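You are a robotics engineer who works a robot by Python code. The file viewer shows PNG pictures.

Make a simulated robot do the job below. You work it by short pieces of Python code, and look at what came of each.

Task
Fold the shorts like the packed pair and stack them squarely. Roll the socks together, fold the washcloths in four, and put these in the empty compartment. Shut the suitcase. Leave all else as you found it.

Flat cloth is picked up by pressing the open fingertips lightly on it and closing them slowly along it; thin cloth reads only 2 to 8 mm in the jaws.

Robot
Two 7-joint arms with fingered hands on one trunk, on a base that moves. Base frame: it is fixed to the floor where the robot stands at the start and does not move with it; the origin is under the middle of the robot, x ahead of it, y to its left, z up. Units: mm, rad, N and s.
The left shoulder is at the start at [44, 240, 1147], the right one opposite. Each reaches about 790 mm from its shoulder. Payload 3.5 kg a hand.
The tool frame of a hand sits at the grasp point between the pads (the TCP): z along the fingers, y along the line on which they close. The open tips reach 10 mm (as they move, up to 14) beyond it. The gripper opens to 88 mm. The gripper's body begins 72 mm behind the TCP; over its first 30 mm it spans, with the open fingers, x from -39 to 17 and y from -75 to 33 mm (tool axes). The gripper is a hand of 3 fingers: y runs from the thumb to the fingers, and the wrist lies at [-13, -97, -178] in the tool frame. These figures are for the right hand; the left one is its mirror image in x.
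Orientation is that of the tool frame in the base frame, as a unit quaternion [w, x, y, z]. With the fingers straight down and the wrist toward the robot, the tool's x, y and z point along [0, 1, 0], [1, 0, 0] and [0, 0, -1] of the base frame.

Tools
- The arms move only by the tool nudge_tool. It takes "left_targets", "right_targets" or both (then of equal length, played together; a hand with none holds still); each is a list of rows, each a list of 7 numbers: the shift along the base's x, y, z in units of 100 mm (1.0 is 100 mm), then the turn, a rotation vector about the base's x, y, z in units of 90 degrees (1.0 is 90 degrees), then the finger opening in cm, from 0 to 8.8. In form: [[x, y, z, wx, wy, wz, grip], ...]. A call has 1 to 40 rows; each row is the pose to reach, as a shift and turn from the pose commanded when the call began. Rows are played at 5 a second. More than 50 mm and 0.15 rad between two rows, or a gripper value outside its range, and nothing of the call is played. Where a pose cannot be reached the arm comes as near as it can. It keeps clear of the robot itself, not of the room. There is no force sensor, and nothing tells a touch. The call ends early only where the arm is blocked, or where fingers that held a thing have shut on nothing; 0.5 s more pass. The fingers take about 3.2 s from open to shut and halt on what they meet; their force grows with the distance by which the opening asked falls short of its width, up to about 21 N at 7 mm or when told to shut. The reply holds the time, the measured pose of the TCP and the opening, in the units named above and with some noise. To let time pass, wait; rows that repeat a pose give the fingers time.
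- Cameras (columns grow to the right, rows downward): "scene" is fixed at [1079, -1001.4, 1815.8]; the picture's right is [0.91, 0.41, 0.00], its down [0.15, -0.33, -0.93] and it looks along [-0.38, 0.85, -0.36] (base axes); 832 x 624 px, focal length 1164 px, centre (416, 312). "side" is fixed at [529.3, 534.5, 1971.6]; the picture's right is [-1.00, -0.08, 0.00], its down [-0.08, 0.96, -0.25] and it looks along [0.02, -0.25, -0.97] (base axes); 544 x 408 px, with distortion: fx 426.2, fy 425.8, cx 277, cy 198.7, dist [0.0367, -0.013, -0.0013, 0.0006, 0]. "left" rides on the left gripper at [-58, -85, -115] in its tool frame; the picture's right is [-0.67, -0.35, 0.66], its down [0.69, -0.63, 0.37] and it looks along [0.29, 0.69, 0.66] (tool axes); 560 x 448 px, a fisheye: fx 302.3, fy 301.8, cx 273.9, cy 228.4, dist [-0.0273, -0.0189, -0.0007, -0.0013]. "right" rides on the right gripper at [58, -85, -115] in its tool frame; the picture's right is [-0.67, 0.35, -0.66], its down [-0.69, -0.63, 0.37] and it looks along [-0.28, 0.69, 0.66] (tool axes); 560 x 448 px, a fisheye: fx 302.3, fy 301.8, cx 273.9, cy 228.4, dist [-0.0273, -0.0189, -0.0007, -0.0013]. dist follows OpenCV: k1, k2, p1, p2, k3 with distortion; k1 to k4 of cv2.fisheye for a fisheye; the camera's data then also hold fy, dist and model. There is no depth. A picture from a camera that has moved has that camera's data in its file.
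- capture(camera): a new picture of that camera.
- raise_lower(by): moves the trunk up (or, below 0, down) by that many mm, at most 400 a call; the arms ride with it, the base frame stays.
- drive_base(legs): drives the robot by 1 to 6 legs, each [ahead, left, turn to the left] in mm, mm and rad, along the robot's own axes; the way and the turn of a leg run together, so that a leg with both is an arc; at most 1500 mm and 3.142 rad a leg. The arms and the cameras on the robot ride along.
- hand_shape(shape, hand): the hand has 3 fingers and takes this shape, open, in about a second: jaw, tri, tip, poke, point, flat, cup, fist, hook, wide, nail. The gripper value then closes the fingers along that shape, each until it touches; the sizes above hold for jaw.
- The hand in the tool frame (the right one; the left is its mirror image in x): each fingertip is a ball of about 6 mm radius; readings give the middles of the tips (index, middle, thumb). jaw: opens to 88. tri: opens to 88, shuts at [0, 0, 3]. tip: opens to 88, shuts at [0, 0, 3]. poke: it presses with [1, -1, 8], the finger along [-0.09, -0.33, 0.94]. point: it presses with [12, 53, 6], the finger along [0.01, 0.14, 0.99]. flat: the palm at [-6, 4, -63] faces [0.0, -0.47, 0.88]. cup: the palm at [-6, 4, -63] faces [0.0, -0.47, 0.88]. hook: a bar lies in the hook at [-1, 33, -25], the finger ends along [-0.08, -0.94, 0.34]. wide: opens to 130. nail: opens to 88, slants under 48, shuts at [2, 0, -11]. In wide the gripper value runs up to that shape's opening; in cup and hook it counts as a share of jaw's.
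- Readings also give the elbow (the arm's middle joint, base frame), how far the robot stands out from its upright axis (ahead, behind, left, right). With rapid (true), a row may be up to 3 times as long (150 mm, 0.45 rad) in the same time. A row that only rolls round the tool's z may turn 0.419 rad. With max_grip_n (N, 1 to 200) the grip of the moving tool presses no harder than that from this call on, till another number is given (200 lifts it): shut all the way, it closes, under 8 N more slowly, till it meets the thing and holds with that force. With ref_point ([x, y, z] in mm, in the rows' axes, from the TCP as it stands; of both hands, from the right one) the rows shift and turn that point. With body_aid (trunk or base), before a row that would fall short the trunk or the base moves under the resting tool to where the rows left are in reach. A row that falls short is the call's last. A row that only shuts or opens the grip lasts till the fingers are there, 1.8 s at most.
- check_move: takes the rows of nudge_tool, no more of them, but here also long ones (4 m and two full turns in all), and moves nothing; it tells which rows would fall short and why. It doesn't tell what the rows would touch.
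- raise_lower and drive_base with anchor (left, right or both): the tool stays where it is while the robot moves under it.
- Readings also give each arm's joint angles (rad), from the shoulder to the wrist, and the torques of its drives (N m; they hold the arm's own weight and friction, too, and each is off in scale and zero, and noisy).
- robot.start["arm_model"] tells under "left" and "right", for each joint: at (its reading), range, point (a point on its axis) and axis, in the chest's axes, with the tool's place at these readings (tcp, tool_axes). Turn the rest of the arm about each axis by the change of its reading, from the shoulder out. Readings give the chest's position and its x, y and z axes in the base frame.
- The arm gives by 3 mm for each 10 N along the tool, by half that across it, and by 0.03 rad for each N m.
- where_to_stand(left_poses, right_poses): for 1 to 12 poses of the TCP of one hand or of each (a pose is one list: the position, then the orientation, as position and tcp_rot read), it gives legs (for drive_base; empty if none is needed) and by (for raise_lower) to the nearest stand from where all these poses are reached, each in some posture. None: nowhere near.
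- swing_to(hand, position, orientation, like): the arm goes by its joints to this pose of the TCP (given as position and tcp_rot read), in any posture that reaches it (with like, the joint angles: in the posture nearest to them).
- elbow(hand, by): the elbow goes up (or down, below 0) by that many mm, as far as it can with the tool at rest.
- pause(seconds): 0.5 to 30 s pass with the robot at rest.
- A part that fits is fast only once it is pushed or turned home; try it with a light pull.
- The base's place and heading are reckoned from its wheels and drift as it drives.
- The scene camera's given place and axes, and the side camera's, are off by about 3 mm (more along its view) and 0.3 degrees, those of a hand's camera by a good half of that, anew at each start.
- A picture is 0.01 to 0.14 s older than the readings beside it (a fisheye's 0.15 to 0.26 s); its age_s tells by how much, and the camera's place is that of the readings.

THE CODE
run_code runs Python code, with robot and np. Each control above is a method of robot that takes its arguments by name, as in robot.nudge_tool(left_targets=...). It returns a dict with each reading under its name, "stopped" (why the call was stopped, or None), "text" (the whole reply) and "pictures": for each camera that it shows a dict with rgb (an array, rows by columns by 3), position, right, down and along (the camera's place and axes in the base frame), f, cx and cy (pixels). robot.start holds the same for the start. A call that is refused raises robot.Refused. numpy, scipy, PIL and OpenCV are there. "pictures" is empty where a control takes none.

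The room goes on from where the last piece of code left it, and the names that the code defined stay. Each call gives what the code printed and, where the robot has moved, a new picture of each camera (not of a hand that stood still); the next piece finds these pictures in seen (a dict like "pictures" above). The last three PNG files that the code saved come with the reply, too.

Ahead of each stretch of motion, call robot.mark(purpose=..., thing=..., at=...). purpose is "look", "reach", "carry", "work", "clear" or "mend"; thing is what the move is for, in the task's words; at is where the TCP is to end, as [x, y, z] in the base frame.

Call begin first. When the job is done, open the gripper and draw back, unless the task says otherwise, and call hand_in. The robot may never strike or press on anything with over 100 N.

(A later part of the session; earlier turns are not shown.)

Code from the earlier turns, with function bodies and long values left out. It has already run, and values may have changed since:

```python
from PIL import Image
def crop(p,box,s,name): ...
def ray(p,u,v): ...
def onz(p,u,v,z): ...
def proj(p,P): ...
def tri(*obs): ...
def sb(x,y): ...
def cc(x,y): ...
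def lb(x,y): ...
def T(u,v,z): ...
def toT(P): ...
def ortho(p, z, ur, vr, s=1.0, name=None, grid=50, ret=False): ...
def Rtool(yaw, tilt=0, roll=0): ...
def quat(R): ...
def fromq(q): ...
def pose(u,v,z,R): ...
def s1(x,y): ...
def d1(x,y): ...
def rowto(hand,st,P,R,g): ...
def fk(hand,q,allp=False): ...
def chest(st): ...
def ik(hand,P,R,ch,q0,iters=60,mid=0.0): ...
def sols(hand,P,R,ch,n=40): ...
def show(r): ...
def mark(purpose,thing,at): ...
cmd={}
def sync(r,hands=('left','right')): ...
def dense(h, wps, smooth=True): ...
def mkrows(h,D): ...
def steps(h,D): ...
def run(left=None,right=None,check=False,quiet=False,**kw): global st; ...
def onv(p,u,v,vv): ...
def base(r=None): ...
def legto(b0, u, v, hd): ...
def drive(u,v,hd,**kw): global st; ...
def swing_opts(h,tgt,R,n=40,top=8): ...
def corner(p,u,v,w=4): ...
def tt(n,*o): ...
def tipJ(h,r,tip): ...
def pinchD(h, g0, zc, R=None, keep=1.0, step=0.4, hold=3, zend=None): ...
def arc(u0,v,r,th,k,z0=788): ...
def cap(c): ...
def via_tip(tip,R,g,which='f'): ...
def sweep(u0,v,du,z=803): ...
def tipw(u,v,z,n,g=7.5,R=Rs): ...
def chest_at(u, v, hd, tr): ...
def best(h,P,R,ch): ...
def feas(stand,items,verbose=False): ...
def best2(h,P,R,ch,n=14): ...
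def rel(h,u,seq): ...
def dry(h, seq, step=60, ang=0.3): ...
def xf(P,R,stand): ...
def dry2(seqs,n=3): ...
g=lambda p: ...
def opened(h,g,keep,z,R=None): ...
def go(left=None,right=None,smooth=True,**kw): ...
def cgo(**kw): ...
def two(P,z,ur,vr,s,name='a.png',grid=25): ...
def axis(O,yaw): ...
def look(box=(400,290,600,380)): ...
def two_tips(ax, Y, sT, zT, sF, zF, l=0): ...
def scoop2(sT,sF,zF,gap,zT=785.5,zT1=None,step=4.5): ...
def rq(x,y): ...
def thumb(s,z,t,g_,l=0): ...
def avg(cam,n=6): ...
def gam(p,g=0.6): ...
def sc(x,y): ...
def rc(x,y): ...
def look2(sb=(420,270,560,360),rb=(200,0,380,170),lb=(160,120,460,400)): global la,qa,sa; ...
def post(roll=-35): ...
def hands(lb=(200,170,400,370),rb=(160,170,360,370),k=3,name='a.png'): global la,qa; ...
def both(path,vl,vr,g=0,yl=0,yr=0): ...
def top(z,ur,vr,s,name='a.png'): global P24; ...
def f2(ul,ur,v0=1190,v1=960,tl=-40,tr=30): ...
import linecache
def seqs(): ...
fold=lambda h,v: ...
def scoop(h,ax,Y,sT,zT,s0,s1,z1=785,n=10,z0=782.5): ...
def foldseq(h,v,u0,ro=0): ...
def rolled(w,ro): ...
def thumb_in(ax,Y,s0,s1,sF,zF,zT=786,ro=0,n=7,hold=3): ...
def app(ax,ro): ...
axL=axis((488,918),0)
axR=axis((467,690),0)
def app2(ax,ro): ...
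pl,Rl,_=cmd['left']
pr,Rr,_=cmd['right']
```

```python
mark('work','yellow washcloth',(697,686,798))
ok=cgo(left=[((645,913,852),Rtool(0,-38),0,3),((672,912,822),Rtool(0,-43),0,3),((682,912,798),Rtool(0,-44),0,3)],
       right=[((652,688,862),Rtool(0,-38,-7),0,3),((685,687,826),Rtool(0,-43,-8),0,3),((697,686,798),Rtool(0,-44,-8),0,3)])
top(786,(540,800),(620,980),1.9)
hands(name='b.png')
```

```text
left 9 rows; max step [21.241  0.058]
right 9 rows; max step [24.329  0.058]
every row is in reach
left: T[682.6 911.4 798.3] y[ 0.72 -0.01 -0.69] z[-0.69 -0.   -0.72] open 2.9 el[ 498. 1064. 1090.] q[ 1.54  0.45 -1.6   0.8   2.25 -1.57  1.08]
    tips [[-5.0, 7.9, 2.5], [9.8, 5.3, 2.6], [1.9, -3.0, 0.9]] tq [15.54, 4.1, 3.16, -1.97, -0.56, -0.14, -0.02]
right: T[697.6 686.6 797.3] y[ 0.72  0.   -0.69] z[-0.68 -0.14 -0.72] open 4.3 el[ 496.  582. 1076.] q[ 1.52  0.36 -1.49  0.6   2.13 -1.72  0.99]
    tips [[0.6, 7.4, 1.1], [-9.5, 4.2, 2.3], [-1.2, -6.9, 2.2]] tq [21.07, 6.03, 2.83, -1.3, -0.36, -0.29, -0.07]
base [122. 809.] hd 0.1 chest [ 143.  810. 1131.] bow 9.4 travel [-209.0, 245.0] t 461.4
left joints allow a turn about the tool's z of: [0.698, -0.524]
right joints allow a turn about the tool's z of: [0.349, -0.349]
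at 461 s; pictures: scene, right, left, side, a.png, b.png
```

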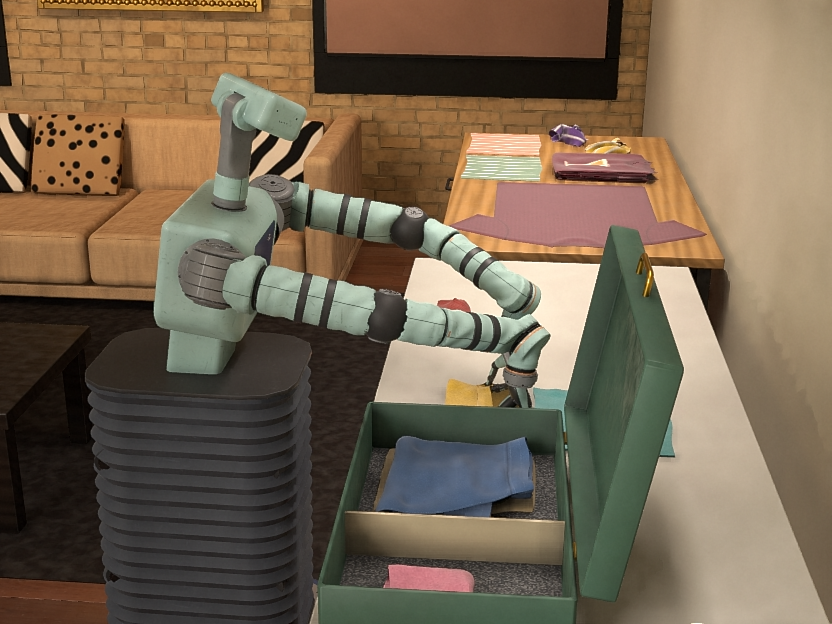

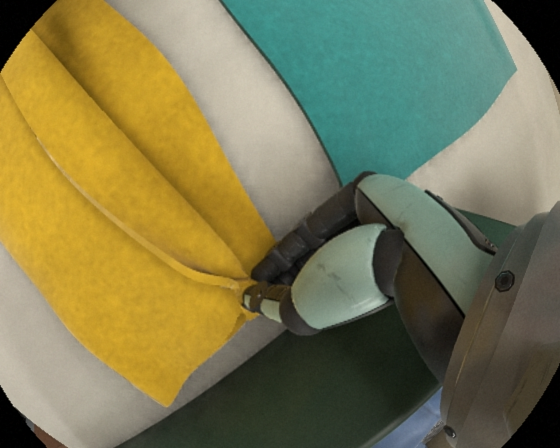

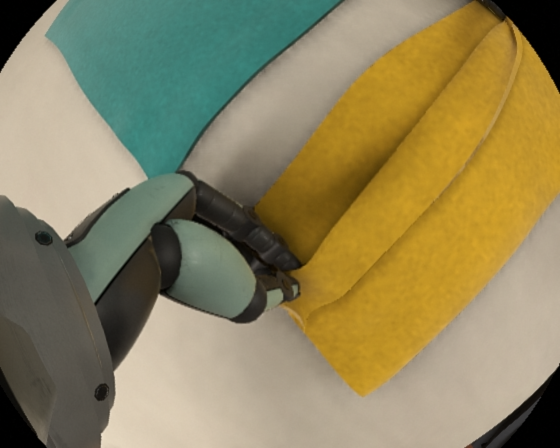

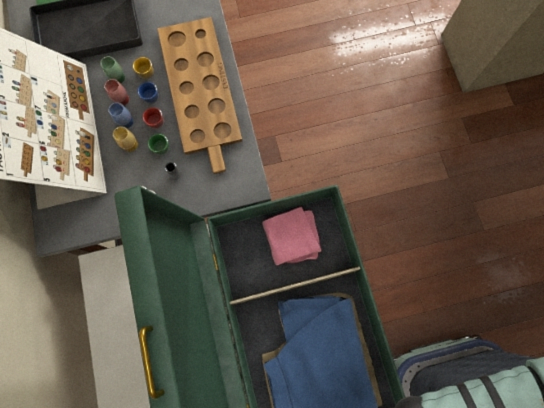

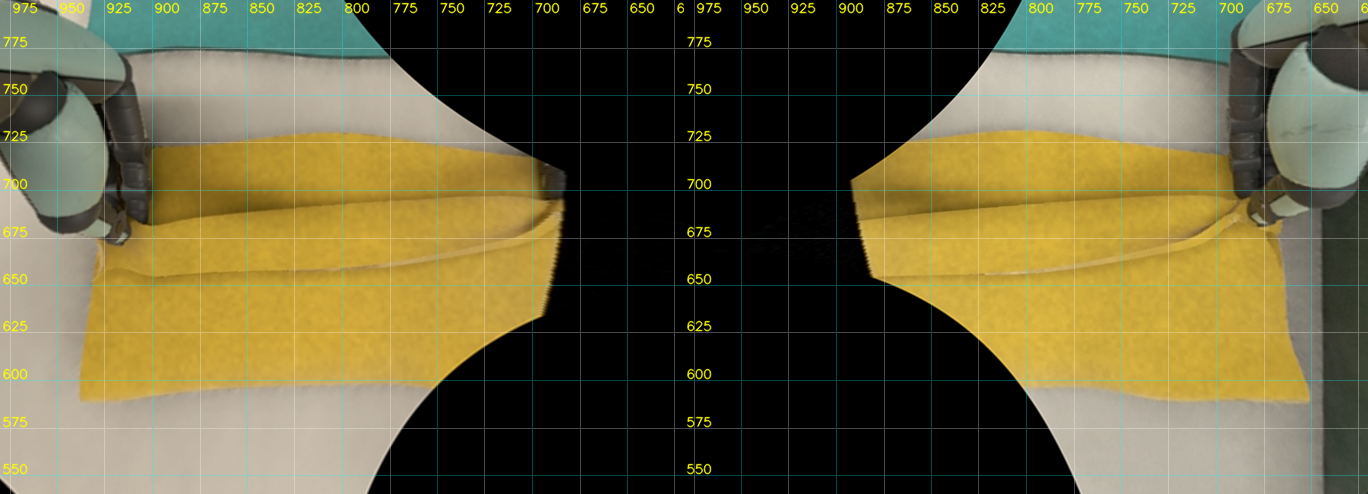

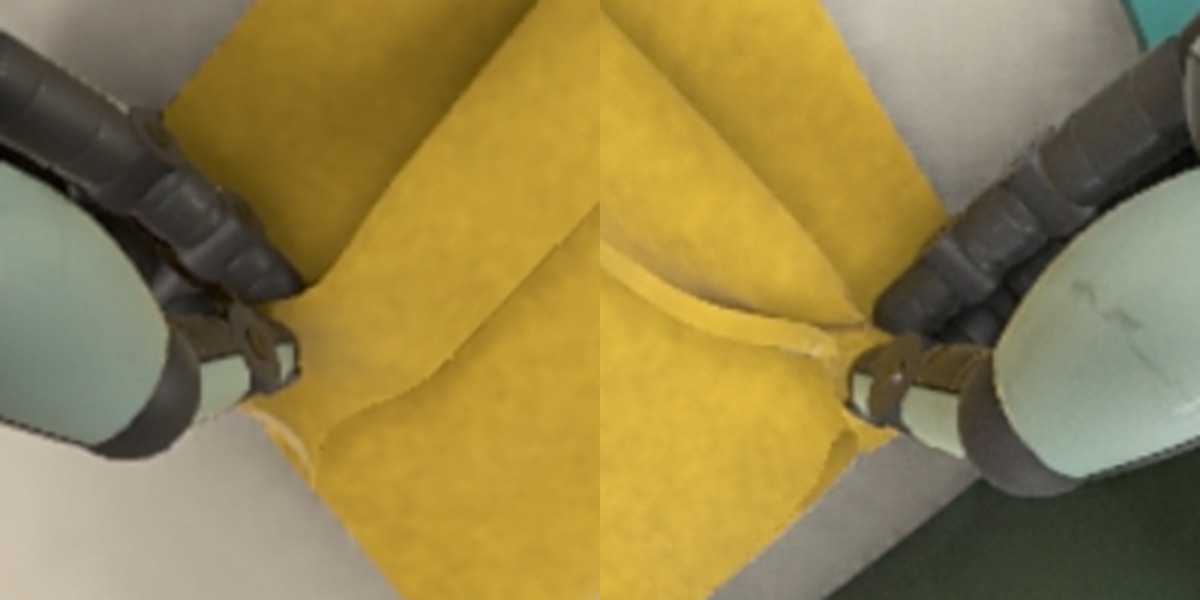

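```python
mark('clear','yellow washcloth',(690,720,900))
pl=np.array(cmd['left'][0]);pr=np.array(cmd['right'][0])
ok=cgo(left=[(pl+[1,0,4],Rtool(0,-42),1.5,3),(pl+[8,0,10],Rtool(0,-38),2.6,3),(pl+[30,0,28],Rtool(0,-28),3.0,3),((690,930,895),Rtool(-20,-10),3.3,5)],
       right=[(pr+[1,0,4],Rtool(0,-42,-8),1.5,3),(pr+[7,0,10],Rtool(0,-37,-8),2.6,3),(pr+[25,2,28],Rtool(0,-26,-8),3.0,3),((690,730,895),Rtool(20,-10,-4),3.3,5)])
top(786,(540,800),(620,980),1.9)
```

```text
left 14 rows; max step [20.306  0.094]
right 14 rows; max step [24.062  0.087]
every row is in reach
left: T[690.2 929.7 894.4] y[ 0.92 -0.34 -0.18] z[-0.17  0.06 -0.98] open 31.9 el[ 467. 1184. 1176.] q[ 1.69  0.94 -1.61  1.66  1.6  -1.07  1.16]
    tips [[-4.9, 22.1, 3.6], [9.4, 23.5, 3.0], [-0.4, -23.2, 3.5]] tq [14.93, 3.17, 7.2, -1.3, -0.16, 0.03, 0.11]
right: T[690.1 729.6 893.8] y[ 0.93  0.34 -0.17] z[-0.14 -0.13 -0.98] open 31.9 el[ 483.  466. 1156.] q[ 1.65  0.81 -1.51  1.62  1.54 -1.25  1.28]
    tips [[4.3, 22.5, 4.5], [-8.6, 23.5, 2.7], [0.5, -23.0, 2.0]] tq [19.71, 4.92, 7.49, -1.28, -0.12, 0.12, -0.06]
base [122. 809.] hd 0.2 chest [ 144.  810. 1131.] bow 9.4 travel [-209.0, 245.0] t 465.2
left joints allow a turn about the tool's z of: [1.745, -1.92]
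right joints allow a turn about the tool's z of: [1.92, -1.745]
at 465 s; pictures: scene, right, left, side, a.png
```

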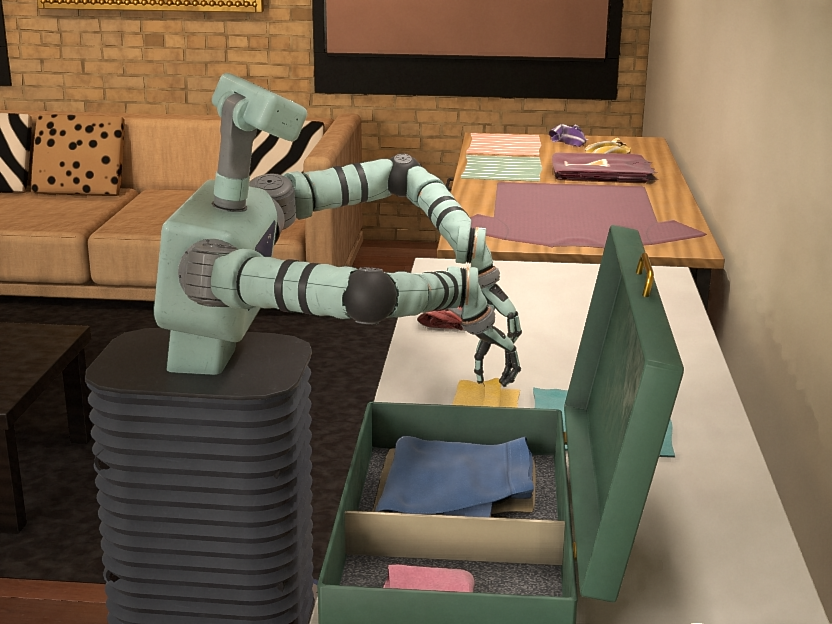

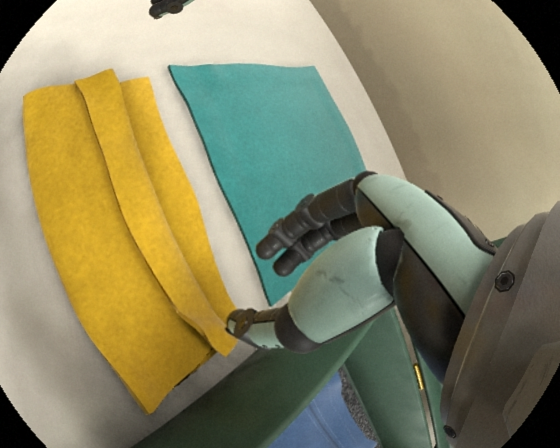

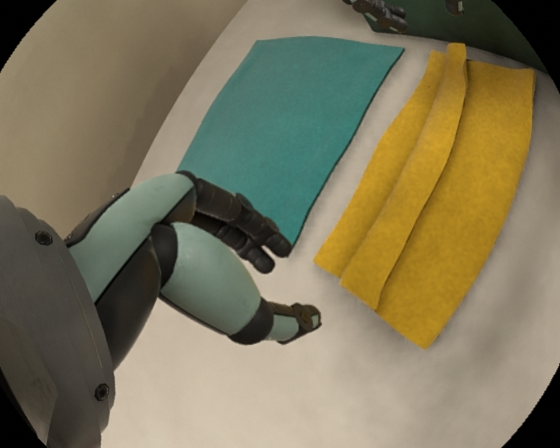

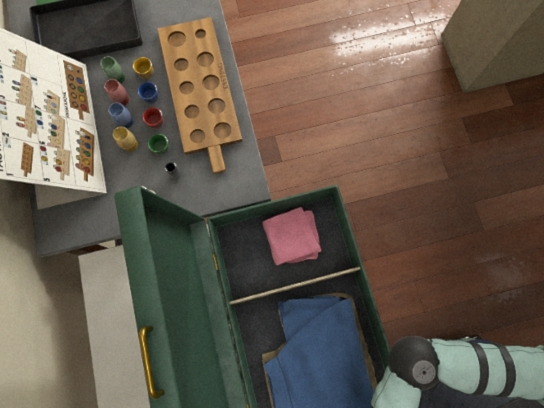

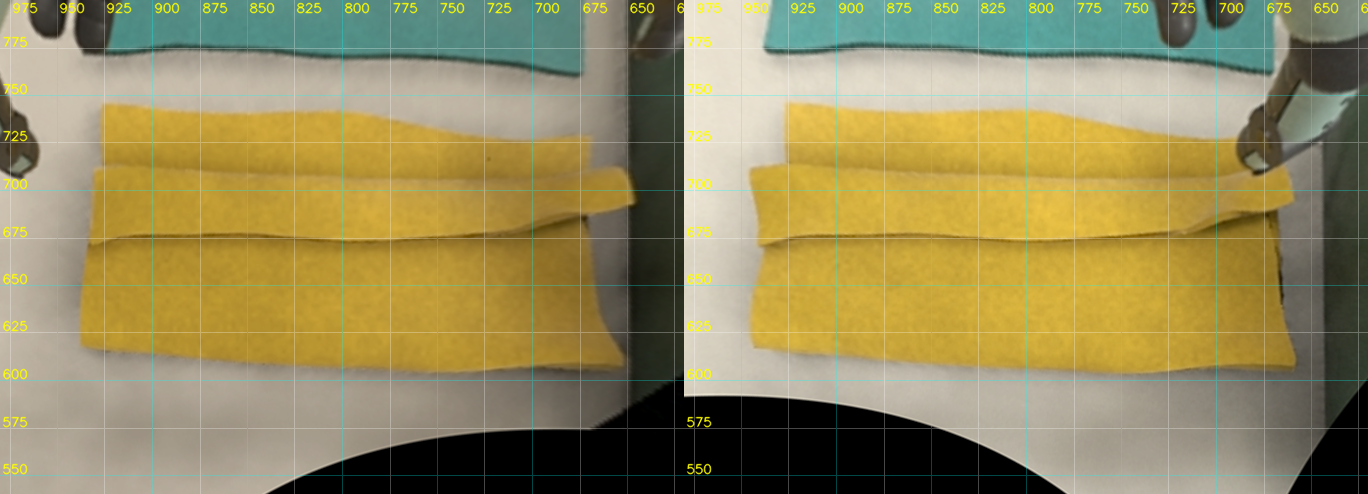

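```python
la=gam(avg('left',3),.8);qa=gam(avg('right',3),.8)
a=Image.fromarray(la['rgb']).crop((410,25,510,145)).resize((700,840),Image.LANCZOS)
b=Image.fromarray(qa['rgb']).crop((155,270,255,390)).resize((700,840),Image.LANCZOS)
Image.fromarray(np.hstack([np.array(a),np.array(b)])).save('a.png')
```

```text
at 465 s; pictures: a.png
```

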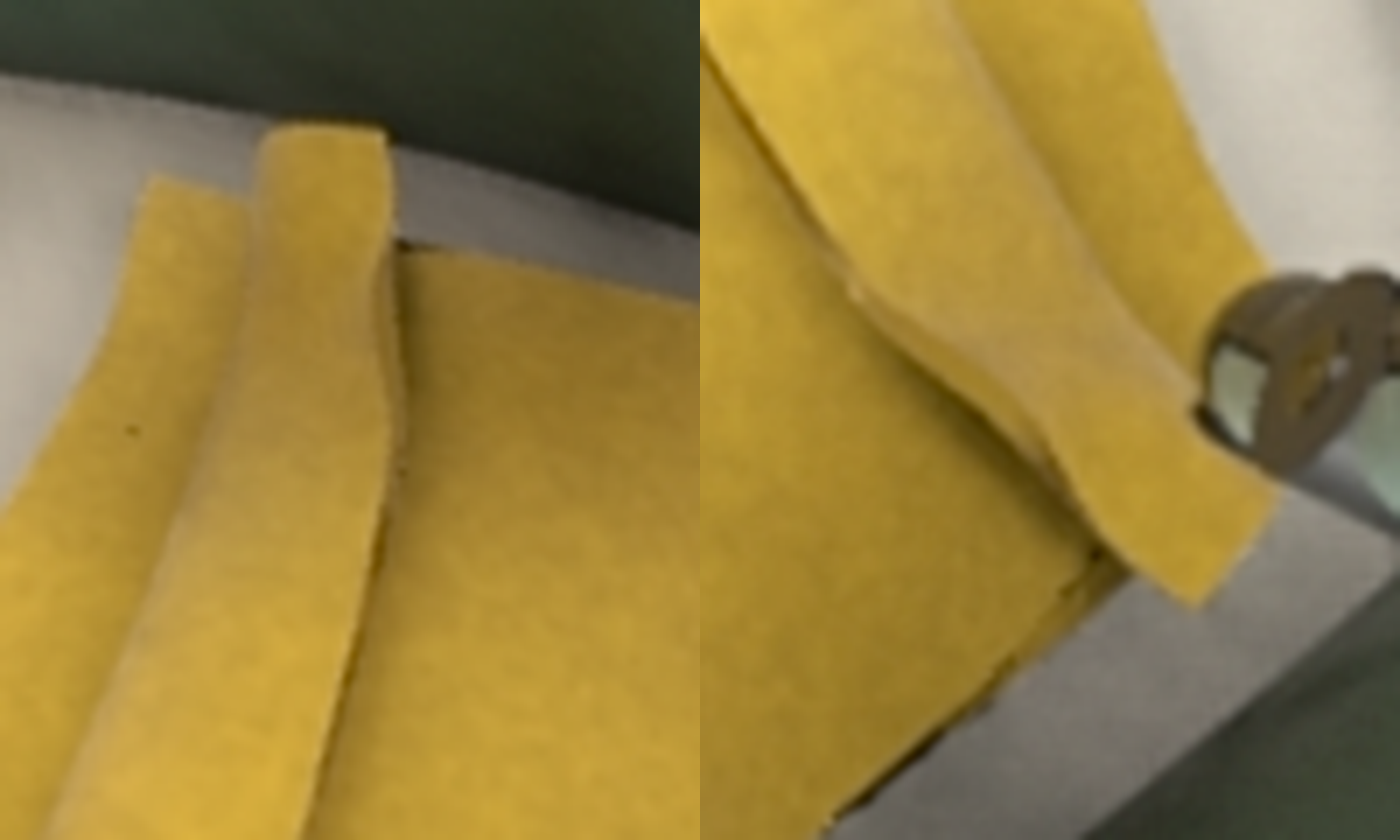

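```python
tt('corner',(la,410+385/7,25+130/7),(qa,155+(1197-700)/7,270+610/7))
tt('crest',(la,410+268/7,25+130/7),(qa,155+(1281-700)/7,270+490/7))
tt('kink',(la,410+392/7,25+425/7),(qa,155+(855-700)/7,270+292/7))
tt('far corner lower',(la,410+152/7,25+177/7),(qa,155+(1290-700)/7,270+300/7))
tt('left flap corner',(la,377,311),(qa,76,81))
tt('left crest',(la,341,285),(qa,113,69))
tt('left fold',(la,428,349),(qa,24,96))
tt('left far',(la,314,261),(qa,149,78))
```

```text
corner [685.9 668.2 806.7] [0.8, 0.8] [(465.0, 43.6), (226.0, 357.1)]
crest [703.8 672.9 805.4] [0.7, 0.7] [(448.3, 43.6), (238.0, 340.0)]
kink [675.  719.  797.6] [0.6, 0.6] [(466.0, 85.7), (177.1, 311.7)]
far corner lower [715.9 692.8 809.6] [0.1, 0.1] [(431.7, 50.3), (239.3, 312.9)]
left flap corner [667.7 930.8 798.2] [1.2, 1.2] [(377, 311), (76, 81)]
left crest [701.2 927.6 807.5] [1.2, 1.2] [(341, 285), (113, 69)]
left fold [617.  934.3 796.9] [1.0, 1.0] [(428, 349), (24, 96)]
left far [747.  926.1 782.9] [1.3, 1.3] [(314, 261), (149, 78)]
at 465 s; pictures: none, as the robot has not moved
```

```python
mark('mend','yellow washcloth',(770,695,815))
def flip(v,R,u0,u1):
    g=6.2
    return [(via_tip((u0-4,v,822),R,g,'t'),R,g,7),(via_tip((u0,v,796),R,g,'t'),R,g,3),(via_tip((u0+45,v,798),R,g,'t'),R,g,4),(via_tip((u1,v,803),R,g,'t'),R,g,3),(via_tip((u1+4,v,835),R,g,'t'),R,g,2)]
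ok=cgo(left=flip(911,Rtool(0,17),650,742),right=flip(694,Rtool(-4,17,-5),655,735))
top(786,(560,800),(620,980),1.9)
crop(gam(avg('scene',3),.8),(400,340,560,420),6,'b.png')
```

```text
left 19 rows; max step [19.008  0.084]
right 19 rows; max step [17.032  0.09 ]
every row is in reach
left: T[780.6 910.9 847.6] y[ 0.96 -0.01  0.29] z[ 0.29 -0.   -0.96] open 62.8 el[ 486. 1141. 1114.] q[ 1.54  0.72 -1.65  1.48  0.76 -1.1   1.98]
    tips [[-5.1, 36.2, 4.1], [10.2, 37.2, 4.5], [0.1, -38.7, 2.5]] tq [15.94, 4.45, 6.43, -0.25, -0.41, -0.13, 0.17]
right: T[773.8 691.3 847. ] y[ 0.95 -0.06  0.29] z[ 0.29 -0.11 -0.95] open 63.2 el[ 486.  480. 1105.] q[ 1.51  0.71 -1.6   1.51  0.82 -1.32  2.02]
    tips [[5.4, 37.0, 3.9], [-8.9, 37.1, 2.7], [0.5, -37.5, 3.3]] tq [20.67, 5.16, 6.94, -0.59, -0.36, -0.25, 0.03]
base [122. 809.] hd 0.2 chest [ 144.  810. 1132.] bow 9.4 travel [-209.0, 245.0] t 469.6
left joints allow a turn about the tool's z of: [1.92, -1.571]
right joints allow a turn about the tool's z of: [1.222, -1.222]
at 470 s; pictures: scene, right, left, side, a.png, b.png
```

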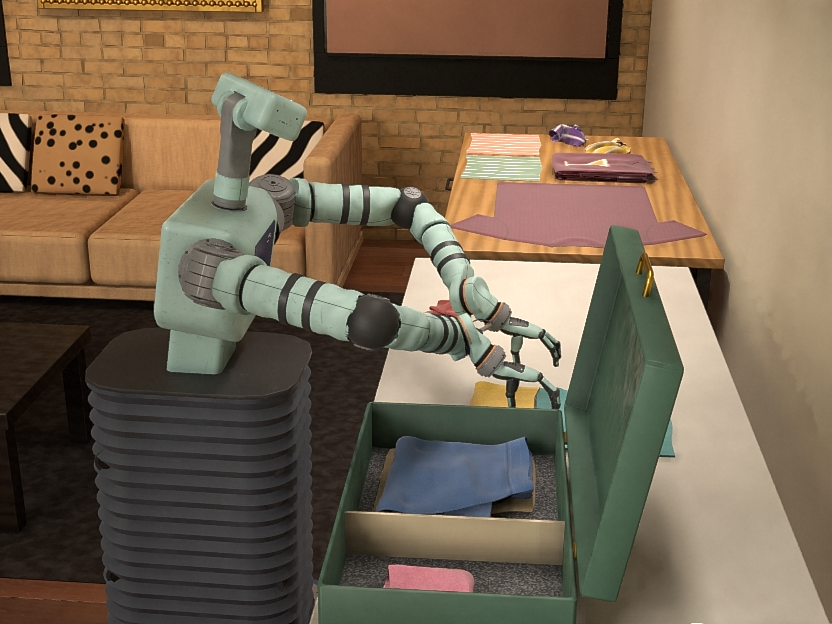

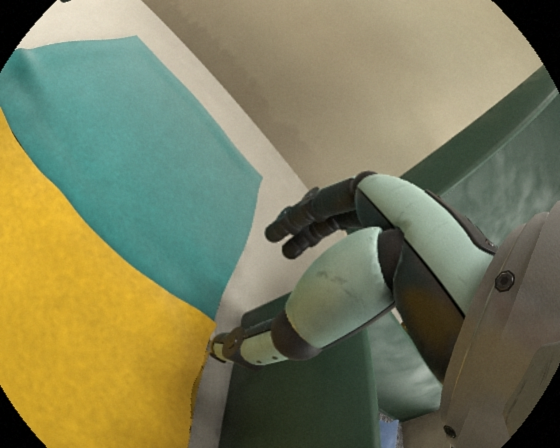

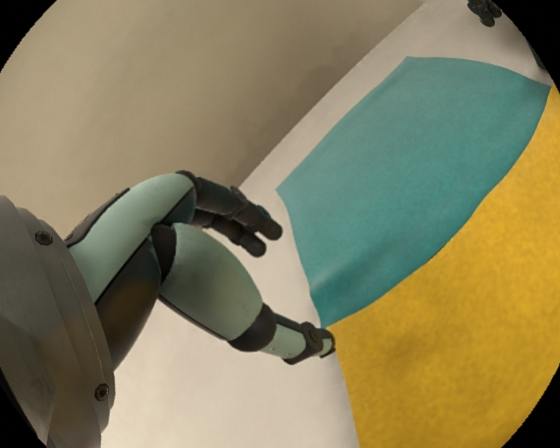

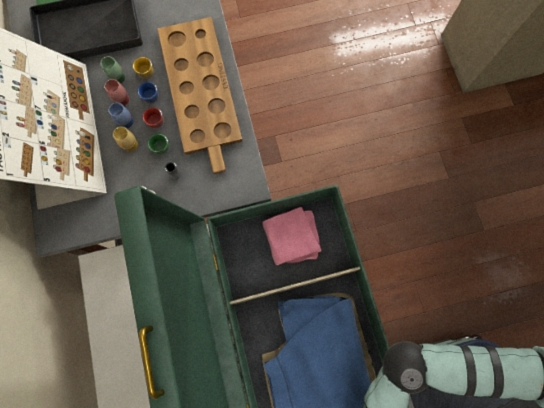

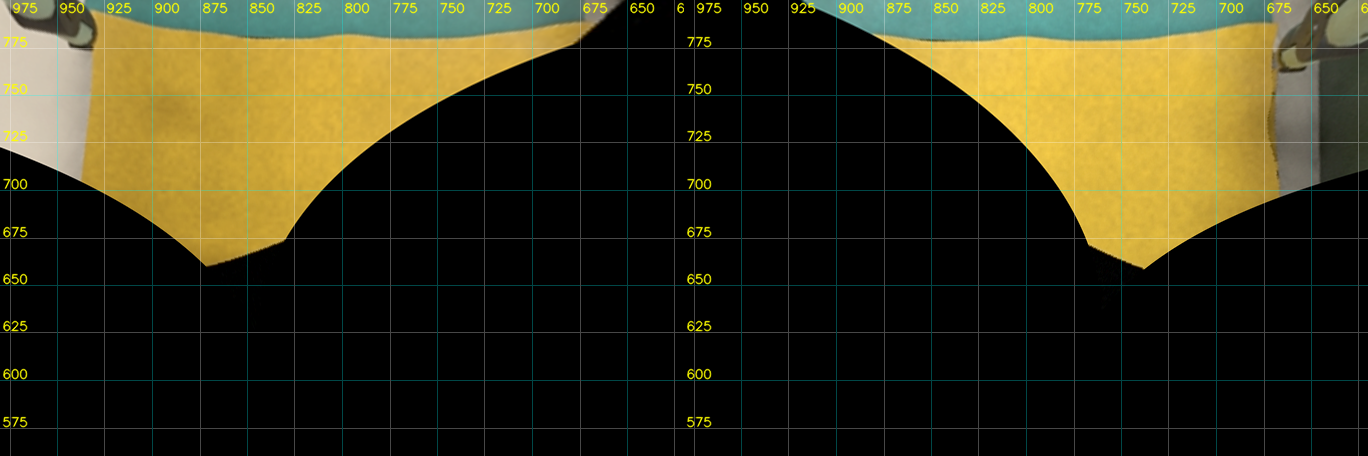

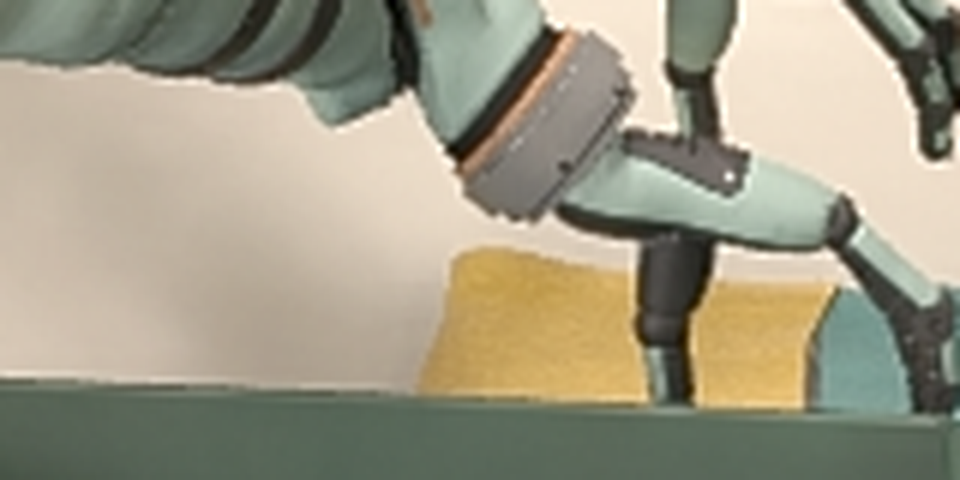

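```python
def seq2(un,uf,v0,Y=-90,dv=0):
    axL=axis((un,v0+dv),Y);axR=axis((uf,v0+dv),Y+180)
    L=[(axL(13,790),Rtool(Y,0)),(axL(22,790),Rtool(Y,0)),(axL(130,885),Rtool(Y,-20)),(axL(250,803),Rtool(Y,-44))]
    a=two_tips(axR,Y+180,-34,793,13,782.5);b=two_tips(axR,Y+180,-34,793,-15,784.5)
    R=[a[:2],b[:2],(axR(-135,885),Rtool(Y+180,5)),(axR(-250,805),Rtool(Y+180,25))]
    return L,R
L,R=seq2(675,765,932)
for sd in [(190,809,0,209),(190,850,0,209),(190,809,0,150),(190,850,0,150),(190,880,0,209),(190,850,0,110)]:
    print(sd,feas(sd,[('left',p,r) for p,r in L]),feas(sd,[('right',p,r) for p,r in R]))
```

```text
(190, 809, 0, 209) [0.94, 0.94, 0.91, -1.0] [-1.0, -1.0, 0.79, 0.61]
(190, 850, 0, 209) [0.95, 0.95, 0.85, -1.0] [0.39, -1.0, 0.83, 0.56]
(190, 809, 0, 150) [0.69, 0.69, 0.82, 0.3] [0.57, 0.45, 0.84, 0.6]
(190, 850, 0, 150) [0.71, 0.71, 0.84, -1.0] [0.71, 0.64, 0.86, 0.53]
(190, 880, 0, 209) [0.97, 0.99, 0.75, -1.0] [0.6, 0.48, 0.89, 0.51]
(190, 850, 0, 110) [0.57, 0.57, 0.73, 0.19] [0.82, 0.75, 0.76, 0.35]
at 470 s; pictures: none, as the robot has not moved
```

```python
mark('reach','yellow washcloth',(765,922,840))
ok=cgo(left=[((700,935,890),Rtool(-35,5),5.0,6),((607,925,900),Rtool(-90,0),3.3,8)],right=[((735,760,890),Rtool(35,0),5.0,6),((697,912,905),Rtool(88,-12),3.3,8)])
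if ok:
    drive(190,815,0)
    st=robot.raise_lower(by=-60);show(st);sync(st)
    top(785,(600,860),(800,1000),3)
```

```text
left 14 rows; max step [20.921  0.12 ]
right 14 rows; max step [26.291  0.126]
every row is in reach
left: T[607.4 924.1 898.5] y[-0. -1. -0.] z[-0.  0. -1.] open 33.7 el[ 440. 1226. 1174.] q[ 1.63  1.1  -1.61  1.75  2.4  -0.87 -0.68]
    tips [[-5.7, 23.0, 3.1], [9.8, 22.9, 3.0], [-0.4, -22.8, 2.4]] tq [13.76, 3.78, 6.91, -0.59, 0.14, 0.17, 0.03]
right: T[697.8 911.4 903.7] y[ 0.03  0.98 -0.21] z[-0.01 -0.21 -0.98] open 33.3 el[ 491.  660. 1123.] q[ 1.71  0.15 -1.31  0.64  2.25 -1.38 -0.39]
    tips [[5.4, 22.0, 3.6], [-8.8, 22.6, 3.2], [0.2, -23.3, 2.4]] tq [22.8, 4.48, 5.11, -0.72, 0.26, 0.15, -0.05]
base [122. 809.] hd 0.2 chest [ 144.  811. 1131.] bow 9.4 travel [-209.0, 245.0] t 473.7
left joints allow a turn about the tool's z of: [1.047, -0.349]
right joints allow a turn about the tool's z of: [1.396, 0.0]
leg [68.183  6.229 -0.003]
left: T[675.3 929.4 898.5] y[-0.01 -1.   -0.  ] z[-0.  0. -1.] open 33.7 el[ 508. 1232. 1175.] q[ 1.63  1.1  -1.61  1.75  2.4  -0.86 -0.68]
    tips [[-5.7, 23.0, 3.1], [9.8, 22.9, 3.0], [-0.4, -22.8, 2.4]] tq [14.24, 3.73, 6.58, -0.6, 0.08, 0.16, 0.2]
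right: T[765.5 916.7 903.5] y[ 0.03  0.98 -0.21] z[-0.01 -0.21 -0.98] open 33.3 el[ 559.  665. 1123.] q[ 1.71  0.15 -1.31  0.66  2.25 -1.38 -0.38]
    tips [[5.4, 22.0, 3.6], [-8.8, 22.6, 3.2], [0.2, -23.3, 2.4]] tq [22.68, 5.04, 4.56, -0.6, 0.16, 0.27, 0.0]
base [189. 816.] hd -0.1 chest [ 212.  817. 1131.] bow 9.5 travel [-209.0, 246.0] t 475.3
left: T[673.9 929.4 840.4] y[-0. -1.  0.] z[ 0.  0. -1.] open 33.7 el[ 513. 1257. 1028.] q[ 1.31  1.11 -1.04  1.88  2.14 -1.2  -0.32]
    tips [[-5.7, 23.0, 3.1], [9.8, 22.9, 3.0], [-0.4, -22.8, 2.4]] tq [12.02, 4.33, 6.79, 0.11, 0.15, 0.23, 0.07]
right: T[763.7 916.3 845.4] y[ 0.03  0.98 -0.21] z[-0.01 -0.21 -0.98] open 33.3 el[581. 644. 999.] q[ 1.57  0.17 -0.8   0.93  1.79 -1.69 -0.08]
    tips [[5.4, 22.0, 3.6], [-8.8, 22.6, 3.2], [0.2, -23.3, 2.4]] tq [21.09, 2.57, 4.94, 1.3, 0.14, 0.29, -0.04]
base [189. 816.] hd -0.1 chest [ 237.  817. 1065.] bow 14.4 travel [-149.0, 306.0] t 476.6
at 477 s; pictures: scene, right, left, side, a.png
```

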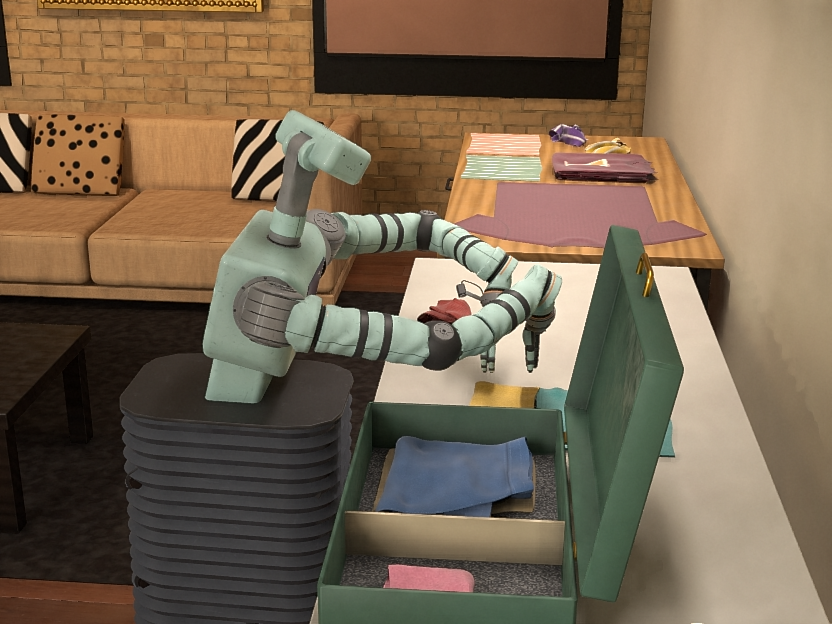

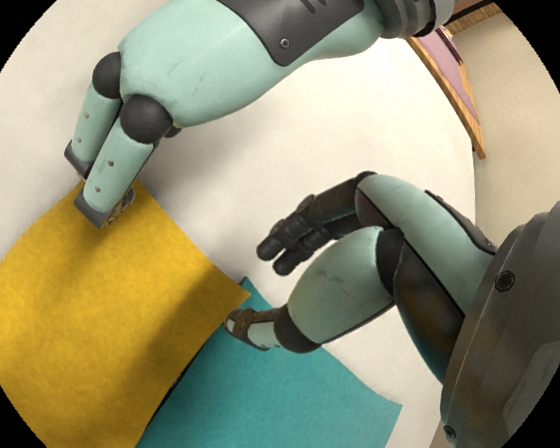

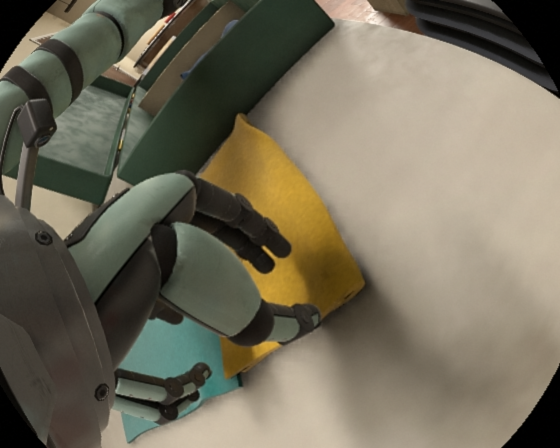

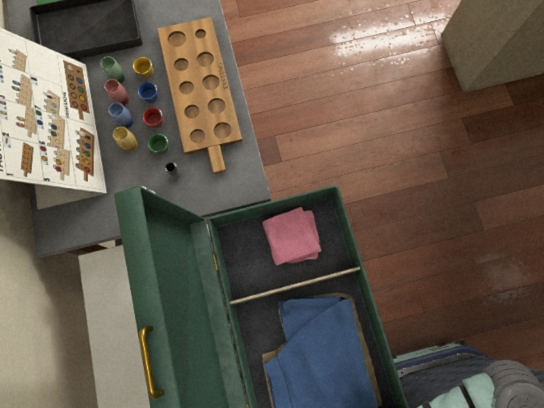

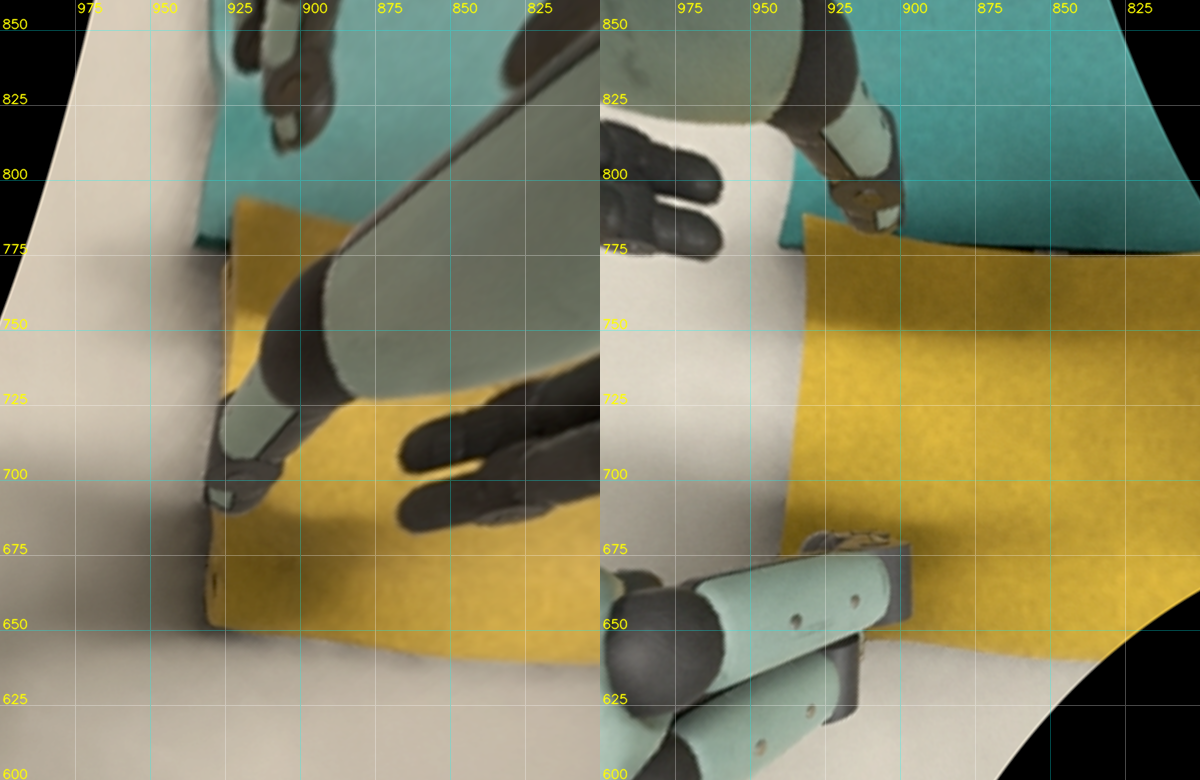

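```python
Y=-92
axL=axis((668,934),Y);axR=axis((758,928),Y+180)
mark('reach','yellow washcloth',axR(-25,790))
ok=cgo(left=[two_tips(axL,Y,-12,802,33,804)+(4,),two_tips(axL,Y,-12,786.5,33,788.3)+(3,)],right=[two_tips(axR,Y+180,-34,809,12,798)+(4,),two_tips(axR,Y+180,-34,793,12,781.5)+(3,)])
if ok:
    fs=np.linspace(0,1,8)[1:]
    DR=[two_tips(axR,Y+180,-34,793,12-26*f,781.5+2*f**4) for f in fs]
    DL=[two_tips(axL,Y,-12+23*f,786.5,33,788.3) for f in fs]
    run(DL,DR)
hands()
```

```text
left 7 rows; max step [11.798  0.013]
right 7 rows; max step [13.144  0.007]
every row is in reach
left: T[667.6 922.6 792.7] y[-0.03 -1.    0.05] z[-0.   -0.05 -1.  ] open 34.0 el[ 506. 1253.  994.] q[ 1.19  1.05 -1.04  1.84  2.07 -1.12 -0.45]
    tips [[-5.7, 23.0, 3.1], [8.6, 22.0, 3.4], [-0.4, -22.8, 2.4]] tq [7.2, 4.11, 2.5, 0.46, -0.35, -0.59, 0.02]
right: T[757.5 919.5 793.5] y[ 0.03  0.97 -0.23] z[-0.01 -0.23 -0.97] open 34.4 el[572. 654. 977.] q[ 1.5   0.11 -0.84  0.86  1.7  -1.6  -0.16]
    tips [[4.0, 20.9, 2.5], [-10.1, 22.1, 2.1], [-0.9, -23.8, 1.4]] tq [12.76, 1.52, 0.84, -0.51, -0.31, -0.93, -0.18]
base [189. 816.] hd -0.1 chest [ 234.  817. 1066.] bow 14.2 travel [-149.0, 306.0] t 478.4
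left joints allow a turn about the tool's z of: [1.047, -2.094]
right joints allow a turn about the tool's z of: [1.222, -0.175]
left: T[667.9 912.3 792.6] y[-0.03 -1.    0.09] z[-0.   -0.09 -1.  ] open 11.3 el[ 507. 1250.  987.] q[ 1.18  1.03 -1.03  1.83  2.07 -1.09 -0.46]
    tips [[-5.5, 8.8, 1.8], [9.7, 9.8, 1.8], [0.1, -4.6, -0.3]] tq [8.56, 4.51, 2.92, 0.88, -0.46, -0.28, 0.02]
right: T[756.7 907.2 792. ] y[ 0.03  0.91 -0.42] z[-0.02 -0.42 -0.91] open 10.6 el[569. 684. 997.] q[ 1.6   0.04 -0.9   0.71  1.71 -1.75 -0.1 ]
    tips [[4.9, 10.8, 3.0], [-8.5, 7.7, 1.4], [2.2, -4.5, 0.1]] tq [17.38, 3.61, 2.51, 0.33, -0.19, -0.36, -0.12]
base [189. 816.] hd -0.1 chest [ 235.  818. 1066.] bow 14.3 travel [-149.0, 306.0] t 480.2
left joints allow a turn about the tool's z of: [0.698, -2.094]
right joints allow a turn about the tool's z of: [1.047, -0.175]
at 480 s; pictures: scene, right, left, side, a.png
```

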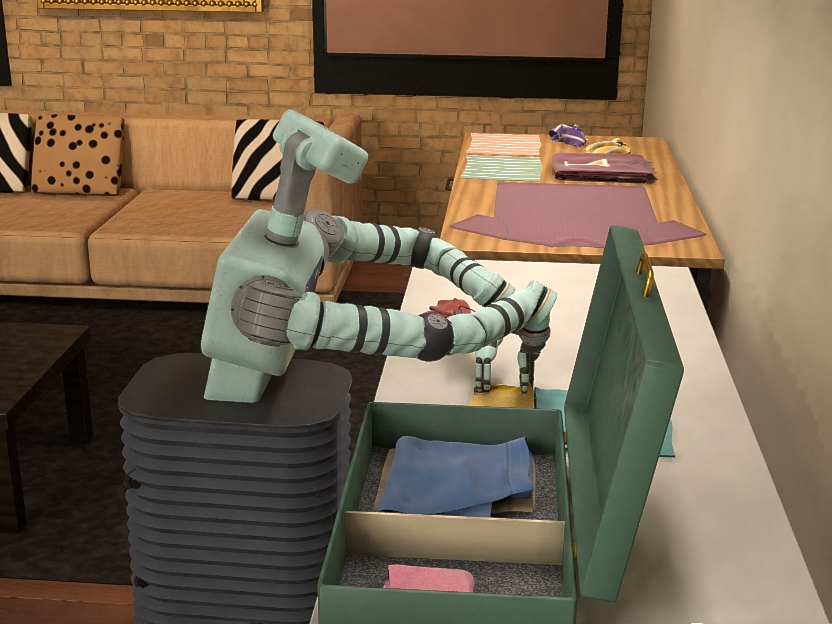

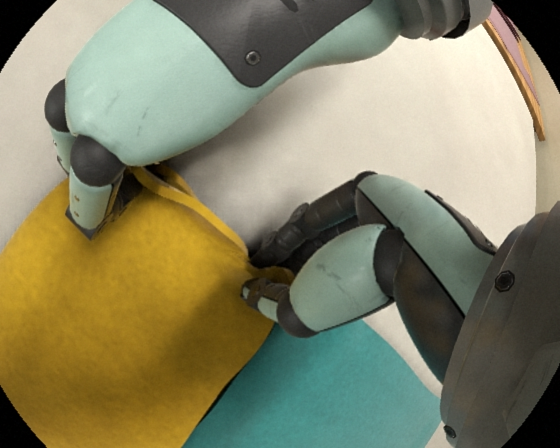

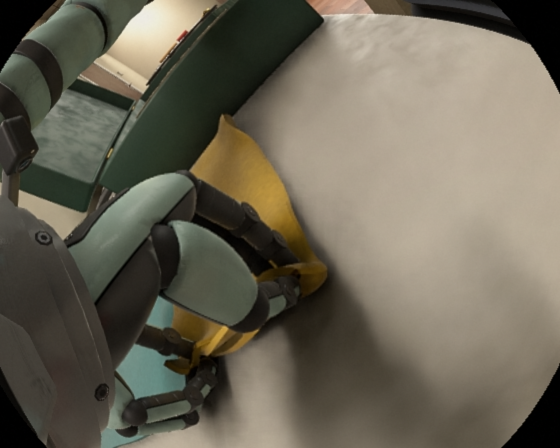

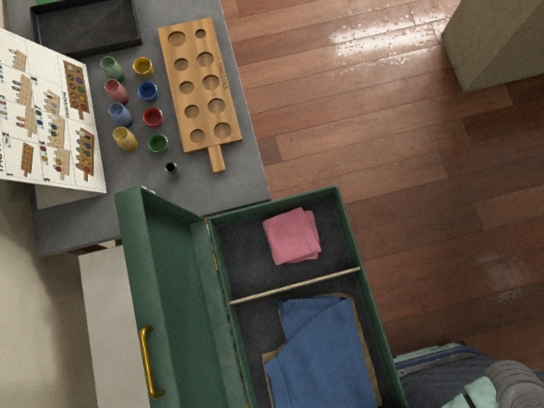

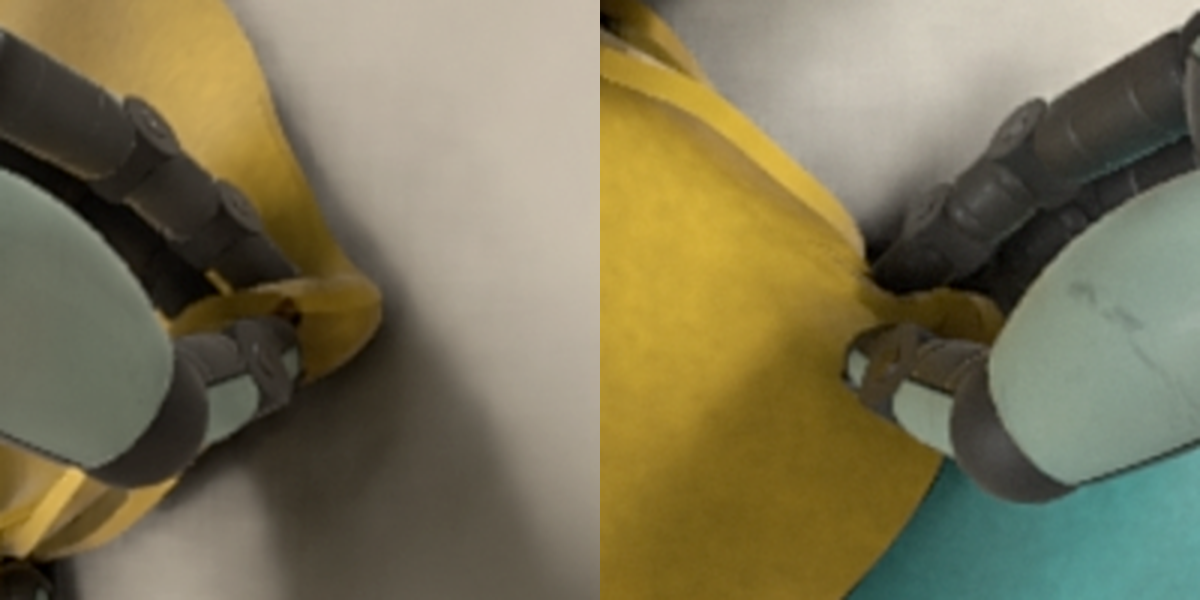

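```python
mark('carry','yellow washcloth',(742,1190,815))
pl,Rl,_=cmd['left'];pr,Rr,_=cmd['right']
run([(pl+[0,-2,.5],Rl,0.0)]*3,[(pr+[0,-2,1.5],Rr,0.0)]*3,quiet=True)
ok=cgo(left=[((655,922,815),Rtool(-90,10),0,4)],right=[((745,918,815),Rtool(90,-22),0,4)])
hands(lb=(120,170,380,430),rb=(80,130,340,390),k=2)
```

```text
left 4 rows; max step [7.37  0.025]
right 4 rows; max step [7.387 0.017]
every row is in reach
left: T[655.8 921.9 813.3] y[-0.   -0.98  0.17] z[-0.01 -0.17 -0.98] open 6.7 el[ 487. 1271.  992.] q[ 1.11  1.12 -0.95  1.92  2.13 -1.03 -0.5 ]
    tips [[-6.5, 6.8, 3.4], [7.9, 9.3, 3.5], [-0.6, -4.9, 0.8]] tq [11.24, 4.46, 6.46, 2.86, 0.59, 0.05, 0.22]
right: T[745.6 918.  812.9] y[ 0.    0.93 -0.38] z[ 0.   -0.38 -0.93] open 1.1 el[573. 671. 996.] q[ 1.58  0.08 -0.88  0.86  1.74 -1.78 -0.04]
    tips [[6.8, 10.0, 4.4], [-9.3, 2.5, 1.3], [2.2, -2.5, 1.1]] tq [22.12, 3.49, 5.42, 0.78, -0.21, 0.03, -0.15]
base [189. 816.] hd -0.1 chest [ 236.  817. 1066.] bow 14.4 travel [-149.0, 306.0] t 483.5
left joints allow a turn about the tool's z of: [1.047, -2.094]
right joints allow a turn about the tool's z of: [1.222, -0.175]
at 484 s; pictures: scene, right, left, side, a.png
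```

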